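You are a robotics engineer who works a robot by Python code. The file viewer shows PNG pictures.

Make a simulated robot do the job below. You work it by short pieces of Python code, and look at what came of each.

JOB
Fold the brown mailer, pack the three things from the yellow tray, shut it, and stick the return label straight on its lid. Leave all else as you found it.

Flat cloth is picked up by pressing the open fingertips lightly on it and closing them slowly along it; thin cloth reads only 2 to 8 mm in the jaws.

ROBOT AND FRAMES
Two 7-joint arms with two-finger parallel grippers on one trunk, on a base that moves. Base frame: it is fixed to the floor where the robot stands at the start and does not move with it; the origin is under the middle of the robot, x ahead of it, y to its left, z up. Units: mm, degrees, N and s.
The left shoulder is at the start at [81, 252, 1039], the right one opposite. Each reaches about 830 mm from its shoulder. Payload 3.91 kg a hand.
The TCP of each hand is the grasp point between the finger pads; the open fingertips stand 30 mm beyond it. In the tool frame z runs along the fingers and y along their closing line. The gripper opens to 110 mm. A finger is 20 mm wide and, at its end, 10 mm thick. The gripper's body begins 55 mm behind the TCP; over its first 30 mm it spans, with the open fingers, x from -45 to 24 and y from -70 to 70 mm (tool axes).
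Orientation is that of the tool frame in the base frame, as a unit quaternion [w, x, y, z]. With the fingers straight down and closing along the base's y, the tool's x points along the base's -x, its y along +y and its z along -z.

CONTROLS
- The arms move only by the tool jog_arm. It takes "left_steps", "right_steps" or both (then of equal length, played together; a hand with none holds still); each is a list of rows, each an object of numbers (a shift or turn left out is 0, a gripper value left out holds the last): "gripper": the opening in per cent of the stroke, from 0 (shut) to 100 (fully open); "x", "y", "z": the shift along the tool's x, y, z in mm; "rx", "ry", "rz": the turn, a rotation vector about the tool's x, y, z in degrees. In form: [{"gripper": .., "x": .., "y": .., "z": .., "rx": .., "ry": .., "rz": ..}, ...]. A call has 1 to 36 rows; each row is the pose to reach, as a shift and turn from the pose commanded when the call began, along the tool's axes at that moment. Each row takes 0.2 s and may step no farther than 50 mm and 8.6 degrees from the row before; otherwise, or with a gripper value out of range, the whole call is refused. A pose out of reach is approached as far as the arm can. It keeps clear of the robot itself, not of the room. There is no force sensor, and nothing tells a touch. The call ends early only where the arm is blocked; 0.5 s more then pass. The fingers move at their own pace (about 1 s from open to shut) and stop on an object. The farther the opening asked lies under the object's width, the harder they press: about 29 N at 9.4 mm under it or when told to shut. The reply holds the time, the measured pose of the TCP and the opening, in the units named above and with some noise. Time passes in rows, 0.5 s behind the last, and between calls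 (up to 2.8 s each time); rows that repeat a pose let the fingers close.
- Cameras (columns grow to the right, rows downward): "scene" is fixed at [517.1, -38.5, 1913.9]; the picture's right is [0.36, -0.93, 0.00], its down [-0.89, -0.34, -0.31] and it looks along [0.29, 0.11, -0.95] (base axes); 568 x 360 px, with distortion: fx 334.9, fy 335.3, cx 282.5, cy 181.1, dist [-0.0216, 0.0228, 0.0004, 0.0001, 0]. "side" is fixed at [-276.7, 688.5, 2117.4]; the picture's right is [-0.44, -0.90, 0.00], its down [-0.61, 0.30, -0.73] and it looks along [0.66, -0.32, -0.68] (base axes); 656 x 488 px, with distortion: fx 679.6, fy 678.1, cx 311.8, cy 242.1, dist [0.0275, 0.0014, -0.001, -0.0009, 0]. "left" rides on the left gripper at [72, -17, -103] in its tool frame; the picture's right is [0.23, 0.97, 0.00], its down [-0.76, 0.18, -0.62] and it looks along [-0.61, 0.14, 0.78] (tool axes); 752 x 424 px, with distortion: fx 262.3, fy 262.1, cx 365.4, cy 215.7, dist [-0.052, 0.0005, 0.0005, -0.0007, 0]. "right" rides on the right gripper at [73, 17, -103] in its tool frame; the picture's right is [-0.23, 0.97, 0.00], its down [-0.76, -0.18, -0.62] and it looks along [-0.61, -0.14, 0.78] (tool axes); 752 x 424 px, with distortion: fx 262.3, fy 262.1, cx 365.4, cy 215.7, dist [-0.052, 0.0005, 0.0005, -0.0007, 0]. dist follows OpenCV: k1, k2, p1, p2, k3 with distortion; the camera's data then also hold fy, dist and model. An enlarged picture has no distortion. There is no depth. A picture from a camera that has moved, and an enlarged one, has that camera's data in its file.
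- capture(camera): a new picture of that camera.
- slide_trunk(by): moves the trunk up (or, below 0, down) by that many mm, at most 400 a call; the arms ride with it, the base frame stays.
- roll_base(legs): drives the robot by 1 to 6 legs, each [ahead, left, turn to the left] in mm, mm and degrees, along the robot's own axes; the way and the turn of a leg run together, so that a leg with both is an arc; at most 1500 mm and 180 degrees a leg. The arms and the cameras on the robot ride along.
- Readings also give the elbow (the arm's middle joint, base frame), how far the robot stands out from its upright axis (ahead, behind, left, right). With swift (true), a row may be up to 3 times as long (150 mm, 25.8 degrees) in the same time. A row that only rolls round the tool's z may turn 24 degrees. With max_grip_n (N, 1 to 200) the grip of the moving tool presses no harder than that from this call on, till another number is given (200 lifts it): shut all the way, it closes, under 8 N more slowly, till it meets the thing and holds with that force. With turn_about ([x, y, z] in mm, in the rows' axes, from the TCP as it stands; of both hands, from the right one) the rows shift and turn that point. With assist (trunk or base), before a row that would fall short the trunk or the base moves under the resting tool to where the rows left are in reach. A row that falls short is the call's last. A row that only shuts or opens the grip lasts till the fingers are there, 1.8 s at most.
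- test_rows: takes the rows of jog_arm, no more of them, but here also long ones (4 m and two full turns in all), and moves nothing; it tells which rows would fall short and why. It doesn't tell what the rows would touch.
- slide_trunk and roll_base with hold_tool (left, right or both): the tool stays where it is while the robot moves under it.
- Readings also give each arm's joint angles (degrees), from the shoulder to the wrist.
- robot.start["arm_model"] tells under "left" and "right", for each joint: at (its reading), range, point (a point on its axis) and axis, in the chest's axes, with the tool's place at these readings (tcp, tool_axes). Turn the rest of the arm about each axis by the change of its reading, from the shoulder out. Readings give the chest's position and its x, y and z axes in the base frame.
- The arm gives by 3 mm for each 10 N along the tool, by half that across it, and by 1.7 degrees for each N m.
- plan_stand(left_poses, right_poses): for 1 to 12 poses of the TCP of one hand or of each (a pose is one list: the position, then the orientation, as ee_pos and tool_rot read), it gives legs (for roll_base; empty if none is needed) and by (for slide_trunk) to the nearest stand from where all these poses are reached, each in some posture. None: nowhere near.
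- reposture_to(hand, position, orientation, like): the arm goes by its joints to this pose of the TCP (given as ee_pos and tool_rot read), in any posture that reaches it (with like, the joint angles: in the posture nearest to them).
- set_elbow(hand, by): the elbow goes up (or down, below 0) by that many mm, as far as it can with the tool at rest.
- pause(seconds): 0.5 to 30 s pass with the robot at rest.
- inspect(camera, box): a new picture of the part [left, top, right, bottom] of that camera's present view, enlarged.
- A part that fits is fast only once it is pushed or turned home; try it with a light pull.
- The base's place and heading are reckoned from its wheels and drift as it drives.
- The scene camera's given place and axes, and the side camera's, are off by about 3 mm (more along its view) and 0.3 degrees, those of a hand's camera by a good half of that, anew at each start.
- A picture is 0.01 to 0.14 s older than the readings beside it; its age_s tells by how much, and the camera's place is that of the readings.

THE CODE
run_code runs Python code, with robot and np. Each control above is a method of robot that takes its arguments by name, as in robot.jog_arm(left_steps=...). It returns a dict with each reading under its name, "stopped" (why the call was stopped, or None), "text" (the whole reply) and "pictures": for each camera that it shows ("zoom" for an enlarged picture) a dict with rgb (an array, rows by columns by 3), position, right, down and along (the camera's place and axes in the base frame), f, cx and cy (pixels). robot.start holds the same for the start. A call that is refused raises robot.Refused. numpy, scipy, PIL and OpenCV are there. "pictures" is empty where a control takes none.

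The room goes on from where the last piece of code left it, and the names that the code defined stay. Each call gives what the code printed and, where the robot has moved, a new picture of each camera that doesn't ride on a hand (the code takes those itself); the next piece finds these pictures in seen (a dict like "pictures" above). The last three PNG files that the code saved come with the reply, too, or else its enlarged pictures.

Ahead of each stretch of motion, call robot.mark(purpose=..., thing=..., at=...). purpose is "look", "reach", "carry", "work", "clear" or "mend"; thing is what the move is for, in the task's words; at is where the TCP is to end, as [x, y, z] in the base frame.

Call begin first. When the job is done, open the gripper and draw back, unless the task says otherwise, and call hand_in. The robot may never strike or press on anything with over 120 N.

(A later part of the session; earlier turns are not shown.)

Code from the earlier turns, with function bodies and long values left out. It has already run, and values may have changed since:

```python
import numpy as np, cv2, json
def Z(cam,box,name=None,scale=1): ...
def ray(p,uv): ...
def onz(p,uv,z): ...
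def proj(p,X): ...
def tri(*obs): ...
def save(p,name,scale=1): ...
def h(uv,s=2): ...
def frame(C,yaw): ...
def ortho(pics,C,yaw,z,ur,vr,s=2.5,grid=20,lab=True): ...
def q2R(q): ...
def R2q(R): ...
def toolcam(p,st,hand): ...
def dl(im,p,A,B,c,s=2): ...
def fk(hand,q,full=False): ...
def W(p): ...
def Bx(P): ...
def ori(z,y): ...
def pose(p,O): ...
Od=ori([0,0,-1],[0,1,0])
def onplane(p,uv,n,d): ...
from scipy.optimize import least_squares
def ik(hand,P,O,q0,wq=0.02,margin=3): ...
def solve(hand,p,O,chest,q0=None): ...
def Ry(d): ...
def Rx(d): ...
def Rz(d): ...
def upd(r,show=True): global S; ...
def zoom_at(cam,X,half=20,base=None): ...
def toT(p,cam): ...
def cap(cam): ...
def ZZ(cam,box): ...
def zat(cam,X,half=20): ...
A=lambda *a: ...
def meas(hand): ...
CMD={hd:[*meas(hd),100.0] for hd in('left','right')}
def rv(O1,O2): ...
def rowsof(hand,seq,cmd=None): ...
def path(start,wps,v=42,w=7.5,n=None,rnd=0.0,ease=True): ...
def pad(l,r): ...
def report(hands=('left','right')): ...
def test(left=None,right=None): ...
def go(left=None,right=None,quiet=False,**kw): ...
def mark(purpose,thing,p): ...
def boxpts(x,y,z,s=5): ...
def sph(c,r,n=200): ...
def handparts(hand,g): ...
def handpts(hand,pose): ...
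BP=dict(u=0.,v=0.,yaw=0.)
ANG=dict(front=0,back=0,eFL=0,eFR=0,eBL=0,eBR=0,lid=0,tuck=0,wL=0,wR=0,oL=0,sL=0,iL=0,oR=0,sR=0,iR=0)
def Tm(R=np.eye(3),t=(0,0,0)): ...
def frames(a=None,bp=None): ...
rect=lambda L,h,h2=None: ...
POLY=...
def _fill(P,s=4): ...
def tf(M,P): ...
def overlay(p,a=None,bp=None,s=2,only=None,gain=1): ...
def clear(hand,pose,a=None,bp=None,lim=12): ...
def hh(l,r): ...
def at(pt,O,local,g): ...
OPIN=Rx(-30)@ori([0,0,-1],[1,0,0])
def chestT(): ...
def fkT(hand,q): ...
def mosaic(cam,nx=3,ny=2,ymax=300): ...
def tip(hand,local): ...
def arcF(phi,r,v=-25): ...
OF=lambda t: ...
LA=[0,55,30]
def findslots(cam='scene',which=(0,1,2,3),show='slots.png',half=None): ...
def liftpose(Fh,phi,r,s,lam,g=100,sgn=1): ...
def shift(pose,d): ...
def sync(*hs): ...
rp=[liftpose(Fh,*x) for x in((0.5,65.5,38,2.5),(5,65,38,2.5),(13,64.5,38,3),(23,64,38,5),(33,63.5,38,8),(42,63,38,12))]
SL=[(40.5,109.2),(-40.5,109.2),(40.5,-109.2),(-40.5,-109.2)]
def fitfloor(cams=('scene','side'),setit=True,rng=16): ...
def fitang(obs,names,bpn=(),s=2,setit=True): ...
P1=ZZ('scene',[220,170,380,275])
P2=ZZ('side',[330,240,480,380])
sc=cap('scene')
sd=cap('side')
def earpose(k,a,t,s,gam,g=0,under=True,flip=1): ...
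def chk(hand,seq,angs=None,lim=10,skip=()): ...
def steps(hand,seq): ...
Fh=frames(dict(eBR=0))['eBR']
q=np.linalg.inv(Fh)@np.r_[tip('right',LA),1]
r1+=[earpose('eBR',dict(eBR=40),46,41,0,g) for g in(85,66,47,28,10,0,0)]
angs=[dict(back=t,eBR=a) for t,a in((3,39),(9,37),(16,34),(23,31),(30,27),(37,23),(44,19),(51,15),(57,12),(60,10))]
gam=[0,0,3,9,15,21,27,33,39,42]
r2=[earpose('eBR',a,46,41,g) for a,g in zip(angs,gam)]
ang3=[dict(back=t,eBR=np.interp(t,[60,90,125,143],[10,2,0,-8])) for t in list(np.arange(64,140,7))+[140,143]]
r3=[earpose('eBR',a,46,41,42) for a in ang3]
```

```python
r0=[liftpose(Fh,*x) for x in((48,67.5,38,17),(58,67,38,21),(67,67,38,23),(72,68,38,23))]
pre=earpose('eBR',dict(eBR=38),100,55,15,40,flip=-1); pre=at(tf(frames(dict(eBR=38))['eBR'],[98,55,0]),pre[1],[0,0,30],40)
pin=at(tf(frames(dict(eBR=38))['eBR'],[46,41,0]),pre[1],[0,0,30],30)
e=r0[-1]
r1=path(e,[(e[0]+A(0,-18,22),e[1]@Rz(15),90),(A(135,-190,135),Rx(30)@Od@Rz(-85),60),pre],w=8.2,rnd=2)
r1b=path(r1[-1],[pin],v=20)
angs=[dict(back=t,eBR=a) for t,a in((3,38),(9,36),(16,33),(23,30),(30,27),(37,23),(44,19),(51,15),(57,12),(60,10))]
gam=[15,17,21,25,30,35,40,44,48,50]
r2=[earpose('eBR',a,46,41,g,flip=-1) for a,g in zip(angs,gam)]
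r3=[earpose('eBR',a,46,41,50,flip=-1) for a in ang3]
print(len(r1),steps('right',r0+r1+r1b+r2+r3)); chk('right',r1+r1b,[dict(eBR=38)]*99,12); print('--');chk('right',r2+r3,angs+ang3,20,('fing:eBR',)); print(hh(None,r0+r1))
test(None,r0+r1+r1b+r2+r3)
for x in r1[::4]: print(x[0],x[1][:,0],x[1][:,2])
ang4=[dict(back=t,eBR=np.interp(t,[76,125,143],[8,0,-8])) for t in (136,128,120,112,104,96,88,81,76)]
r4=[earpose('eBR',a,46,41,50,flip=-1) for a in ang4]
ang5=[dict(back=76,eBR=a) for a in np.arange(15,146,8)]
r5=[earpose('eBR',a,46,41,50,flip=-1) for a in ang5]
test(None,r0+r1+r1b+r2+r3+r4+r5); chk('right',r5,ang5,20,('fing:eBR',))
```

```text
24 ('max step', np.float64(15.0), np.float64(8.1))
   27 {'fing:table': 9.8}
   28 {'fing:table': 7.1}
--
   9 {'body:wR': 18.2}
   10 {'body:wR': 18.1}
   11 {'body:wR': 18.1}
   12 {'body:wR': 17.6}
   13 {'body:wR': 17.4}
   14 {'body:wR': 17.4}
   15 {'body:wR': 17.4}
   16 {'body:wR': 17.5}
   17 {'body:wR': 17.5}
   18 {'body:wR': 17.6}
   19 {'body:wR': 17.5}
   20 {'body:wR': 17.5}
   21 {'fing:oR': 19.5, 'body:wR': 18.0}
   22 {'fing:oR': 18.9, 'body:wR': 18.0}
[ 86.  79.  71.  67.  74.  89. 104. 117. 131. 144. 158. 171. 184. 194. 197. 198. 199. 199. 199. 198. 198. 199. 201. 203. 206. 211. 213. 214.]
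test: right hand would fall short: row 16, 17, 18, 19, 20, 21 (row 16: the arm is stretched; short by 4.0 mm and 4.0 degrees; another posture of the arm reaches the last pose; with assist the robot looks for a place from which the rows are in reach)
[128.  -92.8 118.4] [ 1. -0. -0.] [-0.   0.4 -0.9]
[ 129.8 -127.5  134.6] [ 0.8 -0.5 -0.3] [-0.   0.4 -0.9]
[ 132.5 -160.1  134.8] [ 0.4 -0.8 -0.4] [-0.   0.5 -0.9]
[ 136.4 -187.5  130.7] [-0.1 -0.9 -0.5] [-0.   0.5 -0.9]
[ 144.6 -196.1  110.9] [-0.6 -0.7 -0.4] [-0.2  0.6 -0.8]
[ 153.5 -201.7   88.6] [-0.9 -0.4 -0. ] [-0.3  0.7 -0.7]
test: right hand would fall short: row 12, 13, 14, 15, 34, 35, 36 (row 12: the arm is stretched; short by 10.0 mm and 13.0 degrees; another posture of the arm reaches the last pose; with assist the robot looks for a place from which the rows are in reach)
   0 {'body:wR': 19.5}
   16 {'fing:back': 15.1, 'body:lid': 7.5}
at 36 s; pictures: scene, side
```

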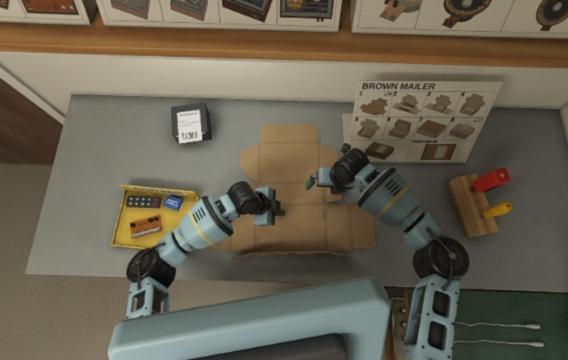

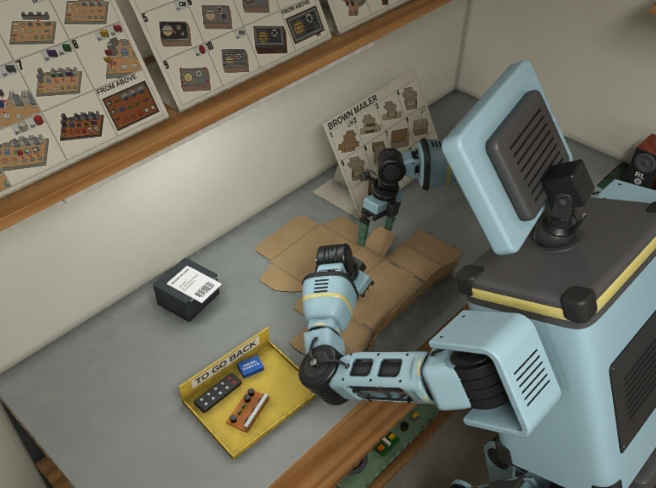

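```python
Oe=earpose('eBR',dict(eBR=38),100,41,0,40,flip=-1)[1]; pre=at(tf(frames(dict(eBR=38))['eBR'],[88,41,0]),Oe,[0,0,30],35)
r1=path(e,[(e[0]+A(0,-18,22),e[1]@Rz(15),90),(A(128,-190,128),Rx(33)@Od@Rz(-85),60),pre],w=8.2,rnd=2)
gam=[0,0,3,9,16,23,30,37,44,50]
r2=[earpose('eBR',a,46,41,g,flip=-1) for a,g in zip(angs,gam)]
print(steps('right',r0+r1)); chk('right',r1,[dict(eBR=38)]*99,12)
test(None,r0+r1+path(pre,[r2[0]])+r2+r3)
mark('work','brown mailer back wall ear',r0[-1][0]); go(None,r0,quiet=True)
save(overlay(cap('right'),dict(eBR=73)),'r0.png')
mark('reach','brown mailer back wall ear',r1[-1][0]); go(None,r1)
fitfloor()
save(overlay(cap('right'),dict(eBR=38)),'r.png')
PS=zat('side',[125,-150,20],35); save(overlay(PS,dict(eBR=38)),'o.png')
```

```text
('max step', np.float64(12.5), np.float64(8.1))
test: every row is in reach
TXT: ["right joints allow a turn about the tool's z of: [320.0, -30.0]"]
TXT: ["right joints allow a turn about the tool's z of: [180.0, -170.0]"]
right at [ 135.4 -197.5   71.8] err [-0.6  1.1  0.4] rot [-0.  -0.3  0.2] open 38.0 q [ 93.  38. -79.  55. 131. -72.   0.] elb [-152. -405.  248.]
  scene 1 [-36.9 108.4];  scene 2 [  55.2 -105.9];  scene 3 [ -26.4 -109.8];  side 1 [-36.7 108.4];  side 2 [  55.3 -105.8];  side 3 [ -25.8 -109.8];
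pose [9.1 1.3 2.8] res 0.5
at 42 s; pictures: scene, side, r0.png, r.png, o.png
```

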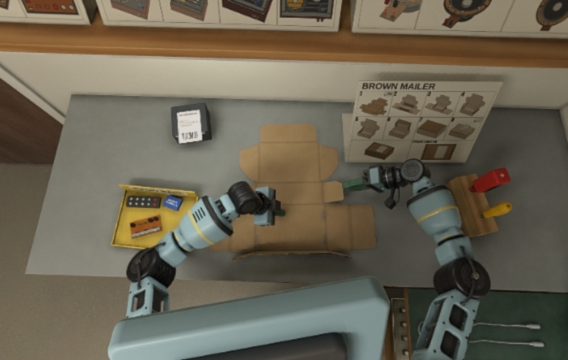

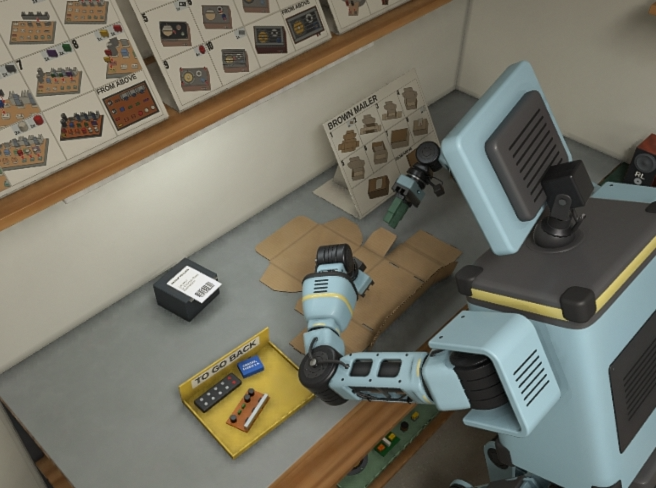

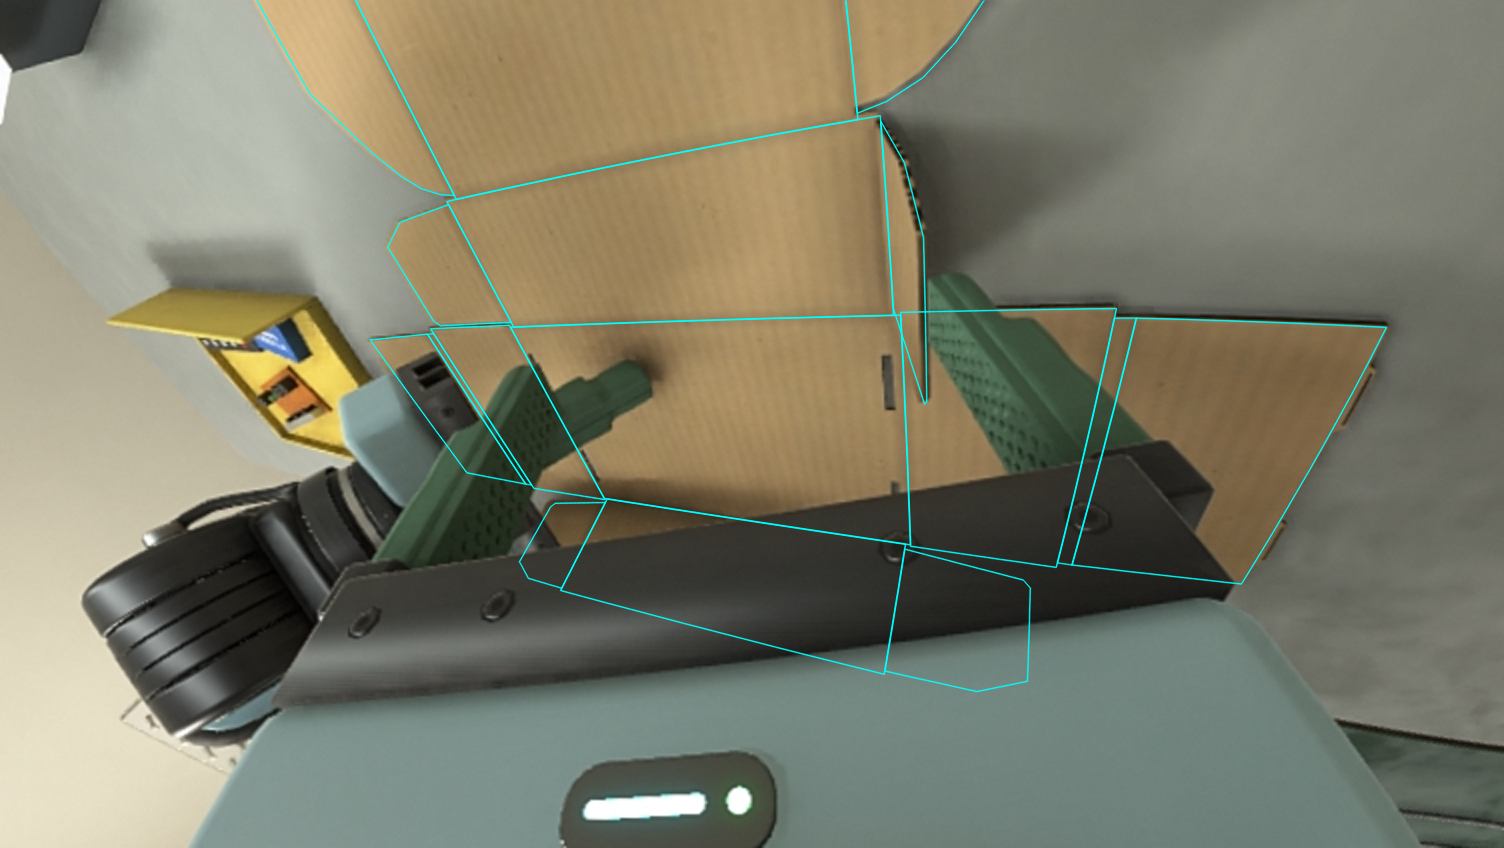

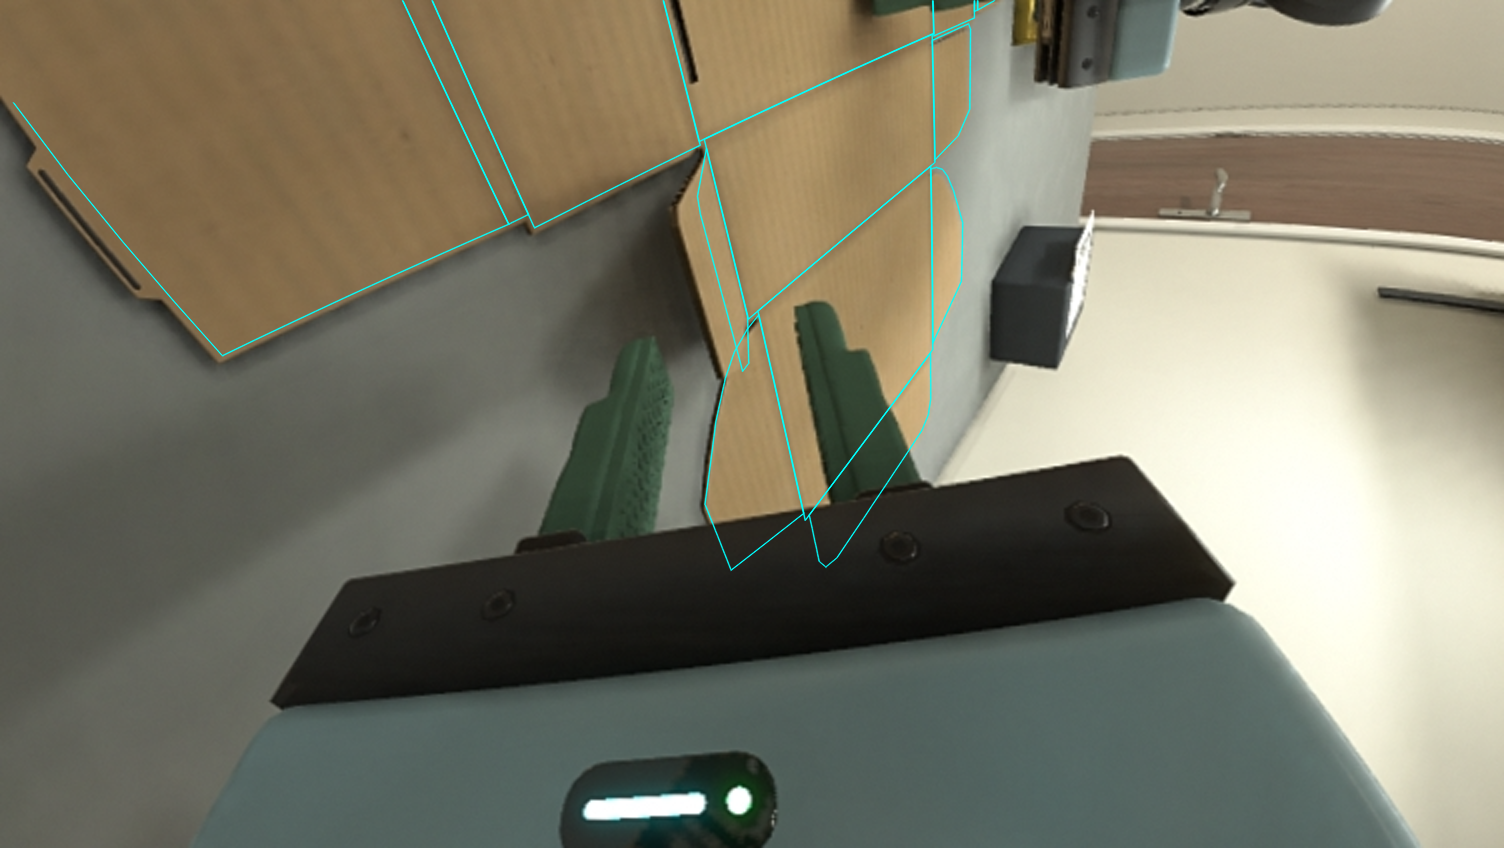

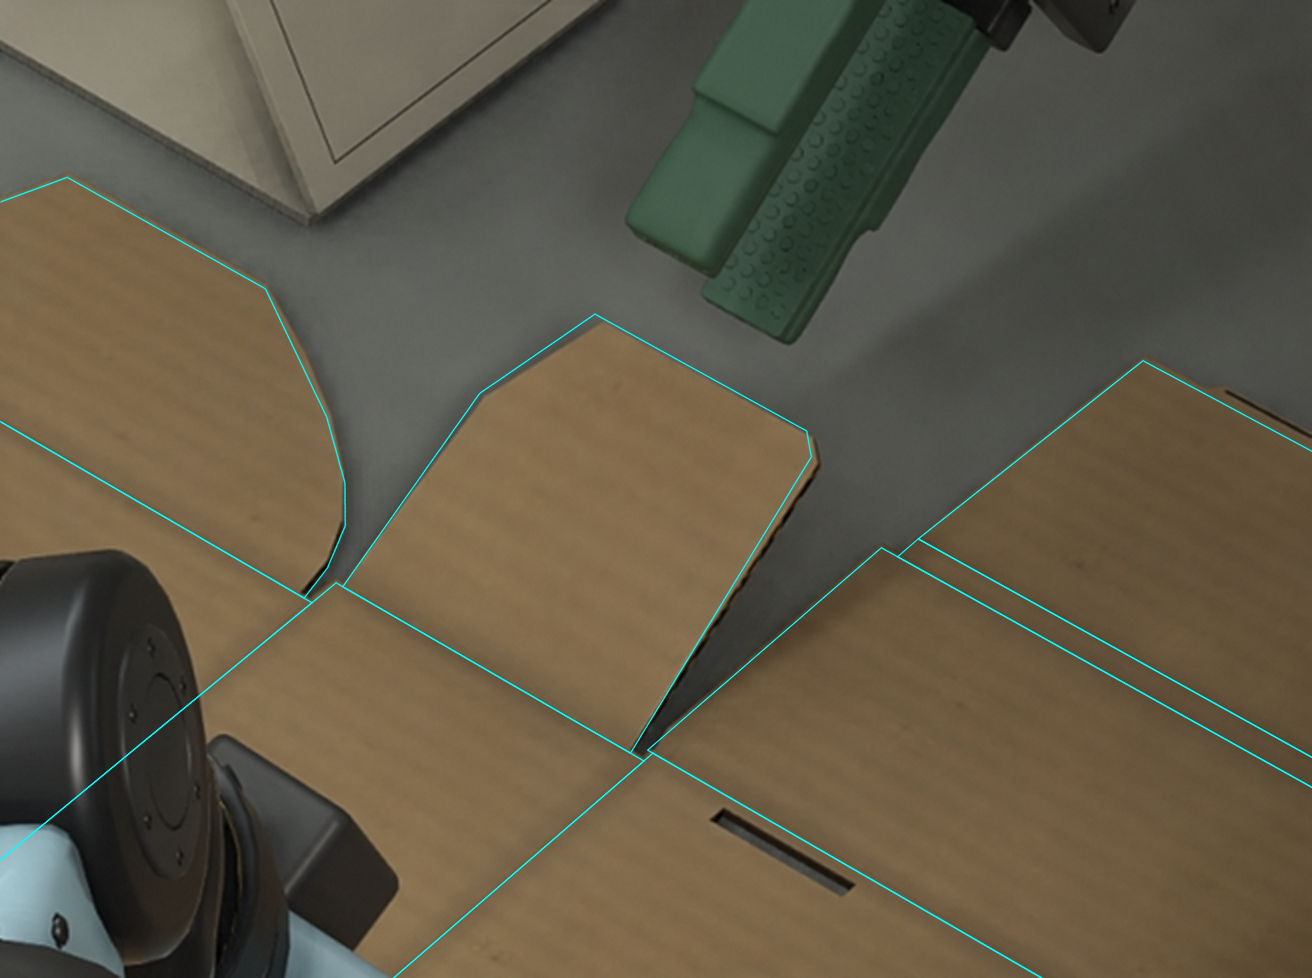

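```python
sync('right')
Fe=frames(dict(eBR=38))['eBR']; Oe=earpose('eBR',dict(eBR=38),46,41,0,0,flip=-1)[1]
r1=[at(tf(Fe,[t,41,0]),Oe,[0,0,30],g) for t,g in((74,30),(56,22),(46,14),(46,0))]
mark('reach','brown mailer back wall ear',r1[-1][0]); go(None,r1,max_grip_n=15)
r2=[shift(earpose('eBR',a,46,41,g,flip=-1),[0,0,.5]) for a,g in zip(angs,gam)]
print(steps('right',r2))
def fine(hand,seq,v=48,w=8.4):
    out=[];prev=CMD[hand]
    for x in seq:
        k=int(np.ceil(max(np.linalg.norm(x[0]-prev[0])/v,np.linalg.norm(rv(prev[1],x[1]))/w,1e-6)))
        out+=path(prev,[x],n=k,ease=False) if k>1 else [x]; prev=x
    return out
r2=path(CMD['right'],r2,w=6.5)
mark('work','brown mailer back wall',r2[-1][0]); go(None,r2); report(['left'])
ANG.update(back=60,eBR=10)
fitfloor()
save(overlay(cap('right')),'r.png'); save(overlay(cap('left')),'l.png')
PS=zat('side',[125,-20,100],90); save(overlay(PS),'o.png')
```

```text
TXT: ["right joints allow a turn about the tool's z of: [180.0, -170.0]"]
right at [ 134.7 -165.9   45.1] err [-0.5 -0.7 -0.4] rot [-0.1 -0.2 -0.1] open 2.2 q [ 92.  34. -81.  54. 131. -68.  -1.] elb [-148. -389.  239.]
('max step', np.float64(5.5), np.float64(9.2))
TXT: ["right joints allow a turn about the tool's z of: [240.0, -110.0]"]
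right at [ 117.1 -171.1   59.5] err [ 0.4 -0.5 -0.8] rot [-0.1 -1.   0.6] open 13.6 q [ 95.  26. -78.  42. 120. -91. -59.] elb [-125. -343.  254.]
left at [53.1 41.9 29.5] err [1.1 0.5 5.5] rot [-0.2 -0.1  0.2] open 0.0 q [ 78.  21. -63.  85.  73. -73. -38.] elb [-147.  371.  168.]
  scene 1 [-37.8 104.5];  scene 2 [  59.2 -107.4];  scene 3 [ -22.  -113.4];  side 1 [-37.6 104.4];  side 2 [  59.5 -107.5];  side 3 [ -21.6 -113.4];
pose [10.7 -1.5  4.2] res 0.4
at 47 s; pictures: scene, side, r.png, l.png, o.png
```

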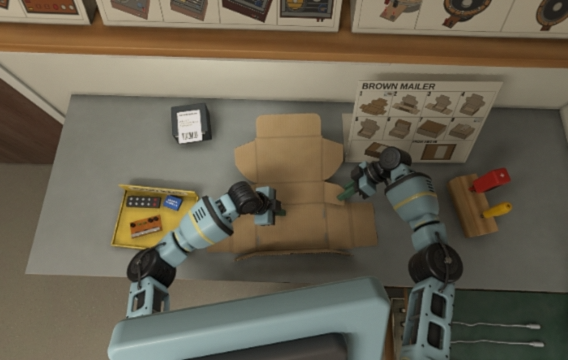

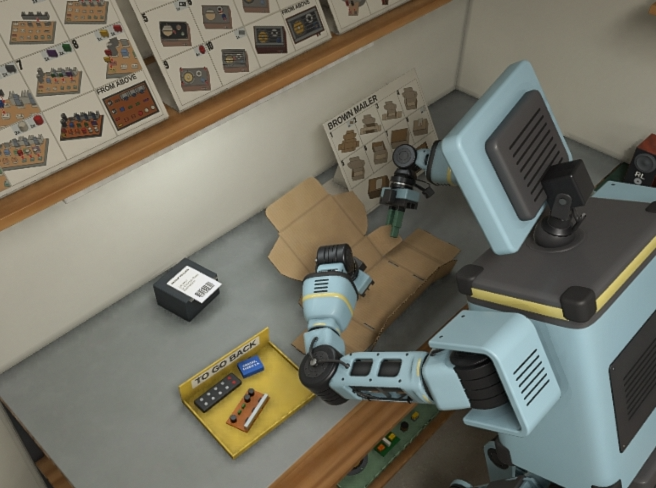

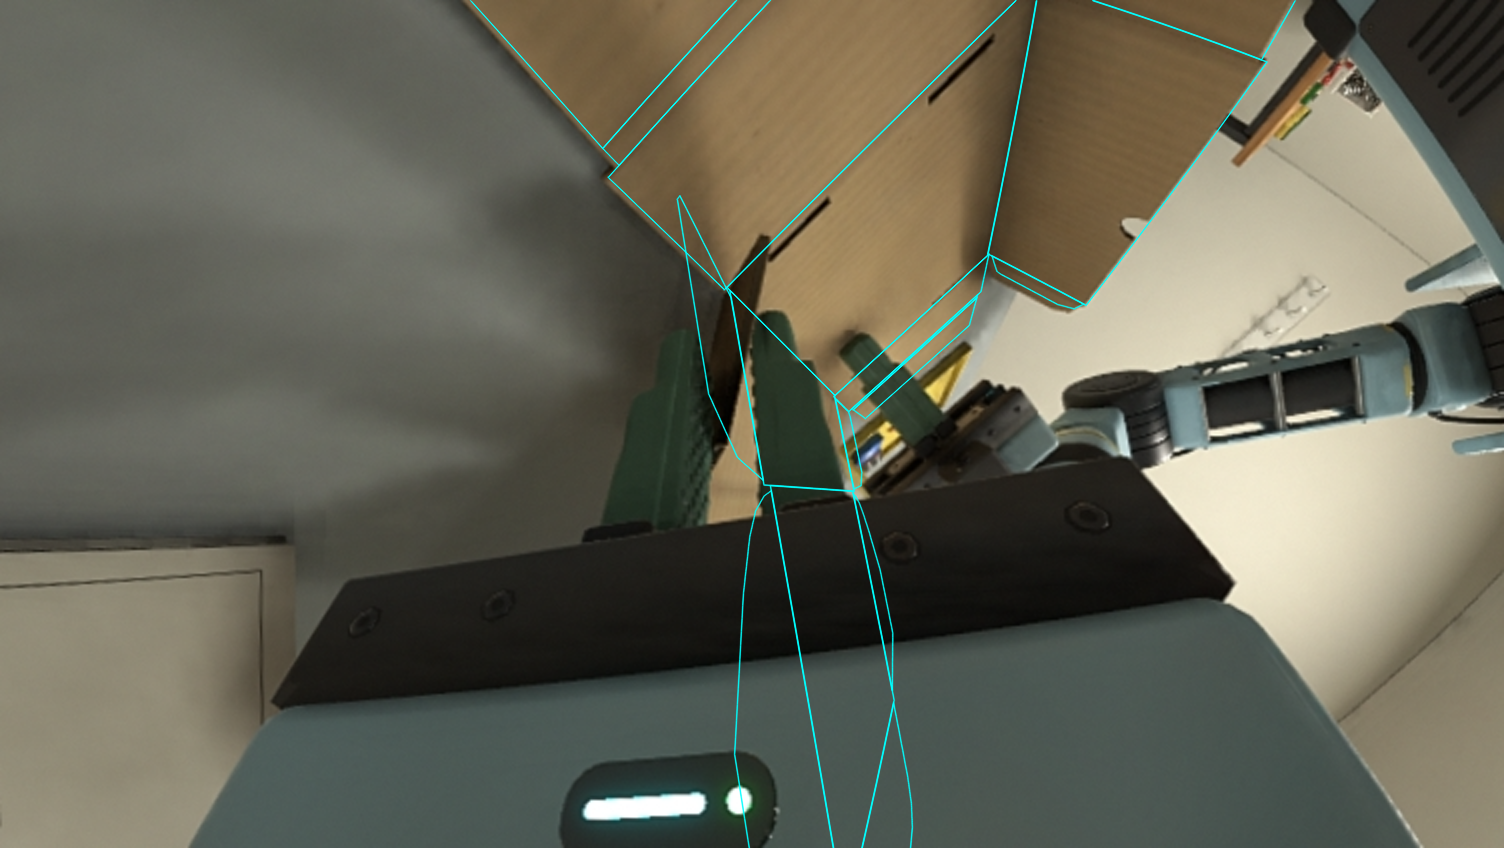

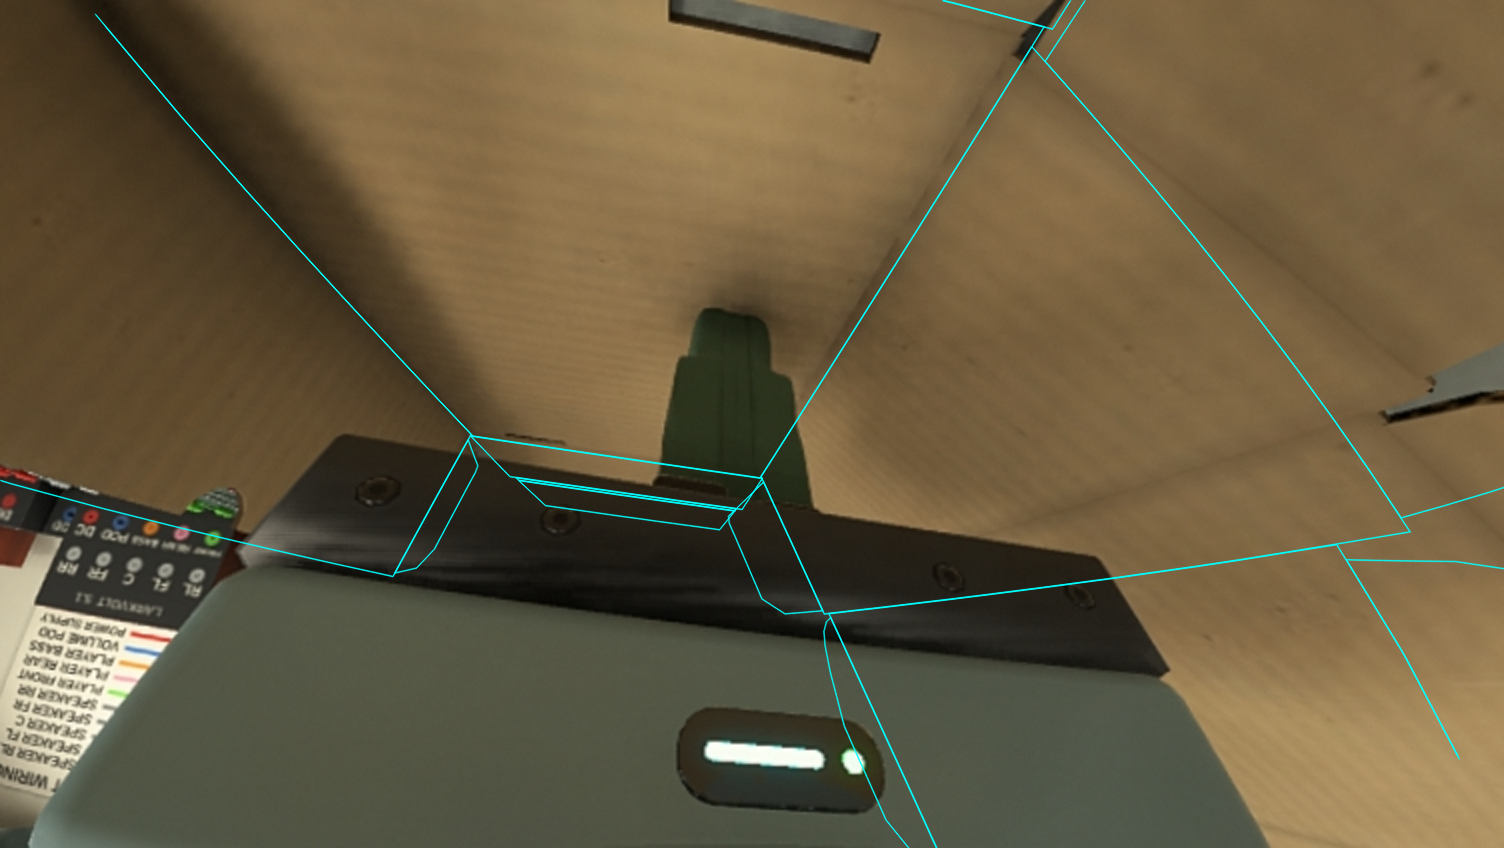

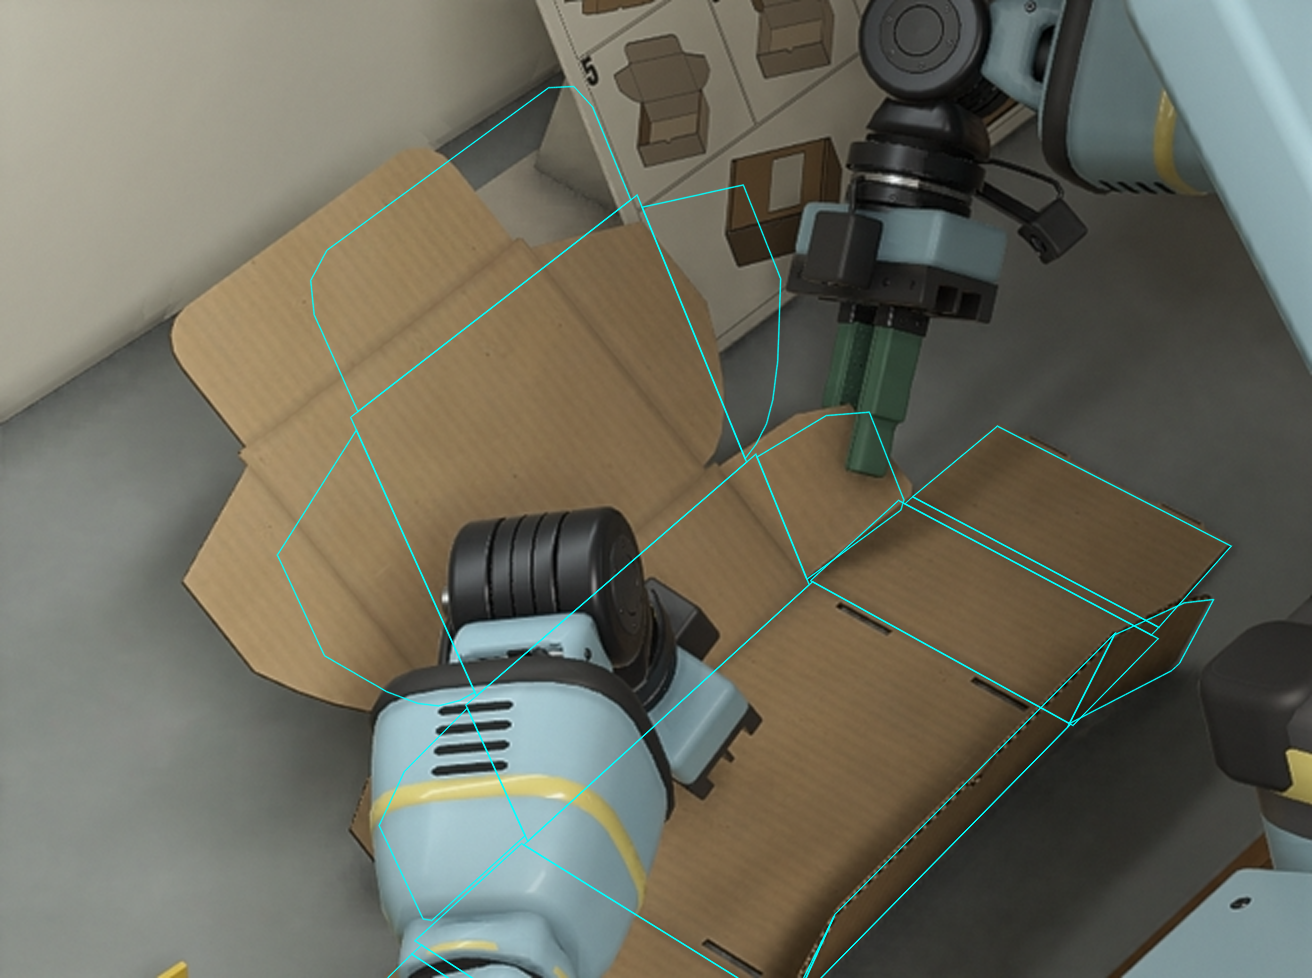

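```python
fitang([(PS,(241,454),'lid',(149.7,105)),(PS,(520,238),'lid',(149.7,-105)),(PS,(717,464),'back',(76.7,-112.7)),(PS,(183,581),'wL',(67.5,-119)),(PS,(851,405),'eBR',(72,59))],['back','lid','eBR'])
mark('mend','brown mailer back wall',CMD['right'][0])
x=CMD['right']; go(None,[(x[0],x[1],0)]*3,max_grip_n=200); report(['left'])
save(overlay(cap('right')),'r.png')
PS=zat('side',[125,-20,100],90); save(overlay(PS),'o.png')
```

```text
{'back': 37.6, 'lid': -2.5, 'eBR': 31.1} res mm [-0.8 -0.3  0.6 -0.1 -0.  -0.4 -0.3  0.  -0.  -0.3]
TXT: ["right joints allow a turn about the tool's z of: [240.0, -110.0]"]
right at [ 118.1 -173.8   58.1] err [ 1.4 -3.2 -2.2] rot [-0.   0.1  0.4] open 5.9 q [ 95.  26. -79.  42. 119. -91. -60.] elb [-120. -341.  256.]
left at [54.3 42.7 31.6] err [2.3 1.4 7.6] rot [-0.2 -0.1  0.2] open 0.0 q [ 78.  21. -63.  85.  73. -73. -38.] elb [-148.  370.  171.]
at 48 s; pictures: scene, side, r.png, o.png
```

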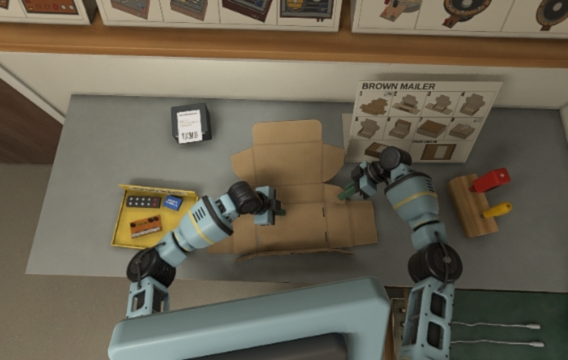

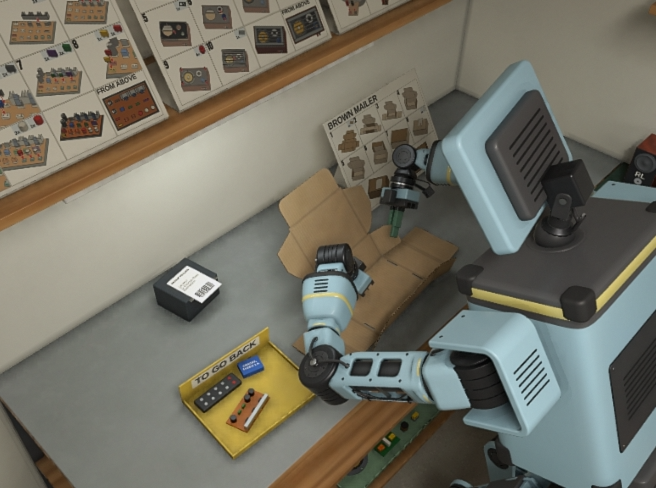

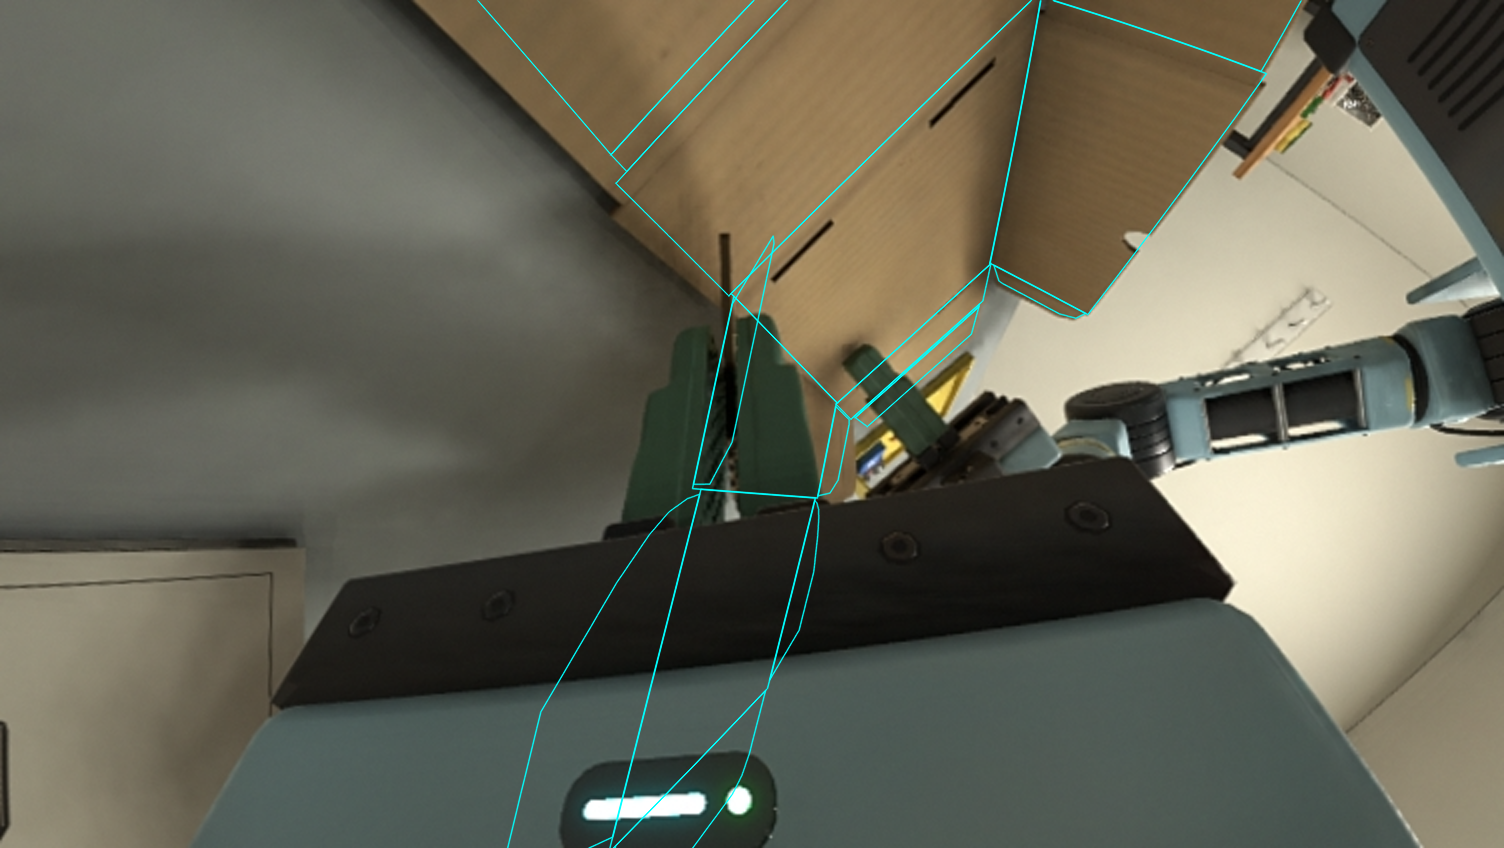

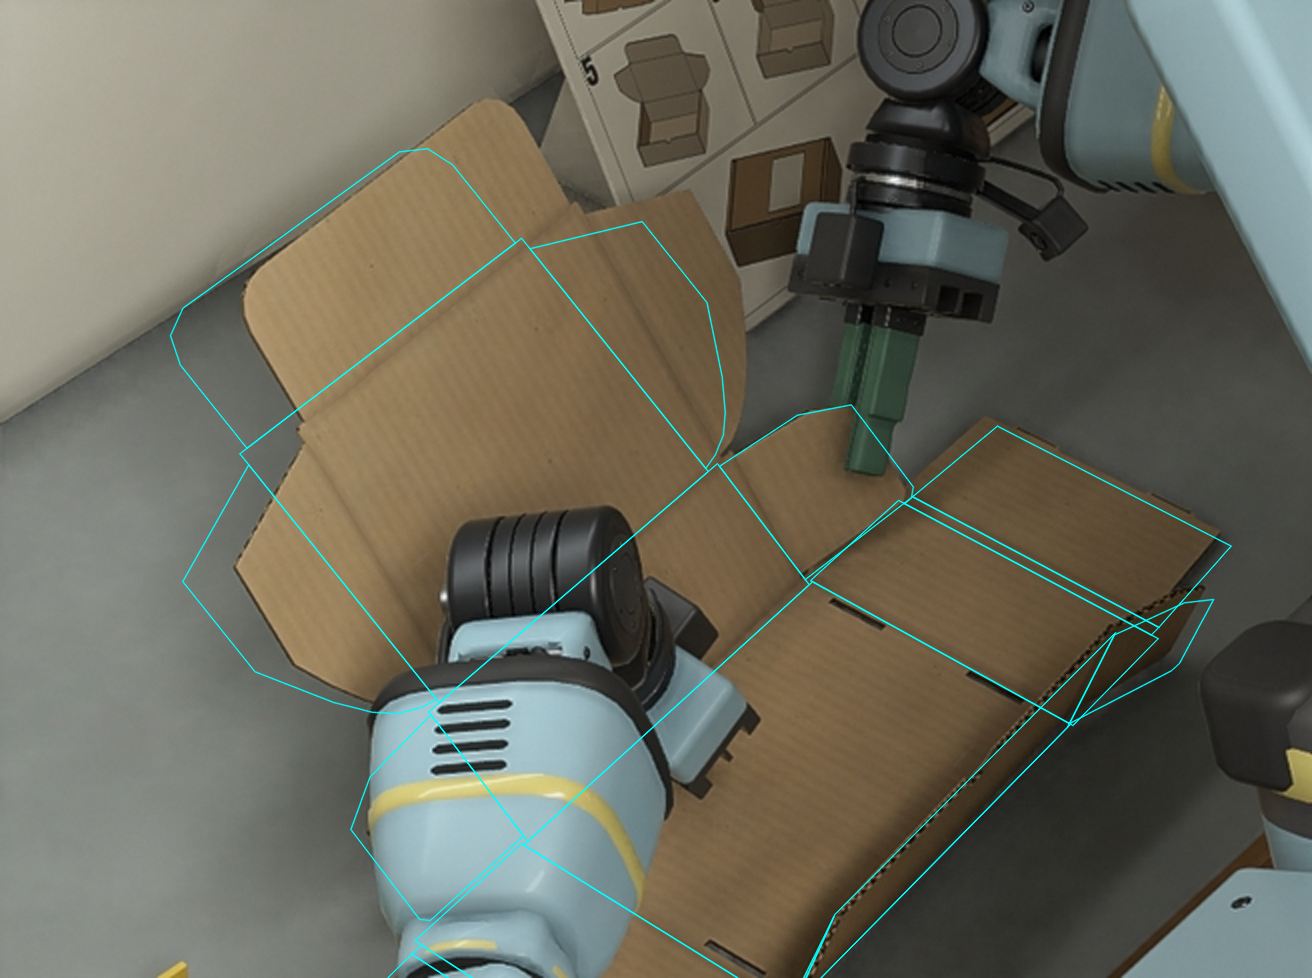

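```python
ANG.update(back=53,lid=-2,eBR=15); BP.update(u=12.5,v=-2,yaw=5.5)
OL2=OPIN
lp=path(CMD['left'],[shift(CMD['left'],[-4,14,28]),at([15,150,75],OL2,[10,0,30],0),at([0,225,70],OL2,[10,0,30],0)],rnd=.7)
chk('left',lp,None,20); 
for t in(80,100,120,143): print(t,clear('left',lp[-1],dict(back=t,lid=5),lim=60))
test(lp)
mark('clear','brown mailer',lp[-1][0]); go(lp); report(['right'])
fitfloor(rng=22)
save(overlay(cap('right')),'r.png')
PS=zat('side',[100,-20,100],100); save(overlay(PS),'o.png')
PC=zat('scene',[100,0,50],70); save(overlay(PC),'c.png')
```

```text
0 {'fing:floor': 11.6, 'fing:table': 12.8}
80 {}
100 {'fing:eBL': 59.2, 'body:wL': 55.6}
120 {'fing:eBL': 48.7, 'fing:wL': 52.5}
143 {'fing:eBL': 53.1, 'fing:wL': 53.9}
test: every row is in reach
TXT: ["left joints allow a turn about the tool's z of: [120.0, -210.0]"]
left at [ -0.6 232.8  99.2] err [-0.6  1.5 -1.8] rot [ 0.1 -0.1  0.1] open 0.0 q [ 73.  52. -51. 108.  90. -80. -44.] elb [-230.  524.  216.]
right at [ 117.7 -171.5   59.3] err [ 1.  -0.9 -1. ] rot [-0.4 -0.3  0.4] open 2.1 q [ 96.  26. -78.  42. 120. -91. -60.] elb [-120. -341.  256.]
  scene 0 [ 34.3 114. ];  scene 1 [-47.2 103.6];  scene 2 [  61.5 -104. ];  scene 3 [ -20.4 -113.6];  side 0 [ 66.8 132.7];  side 0 [ 36.1 109.7];  side 1 [-46.2 102.2];  side 2 [  63.5 -107.8];  side 3 [ -19.2 -114.8];
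pose [11.1  1.   5.7] res 26.3
at 50 s; pictures: scene, side, r.png, o.png, c.png
```

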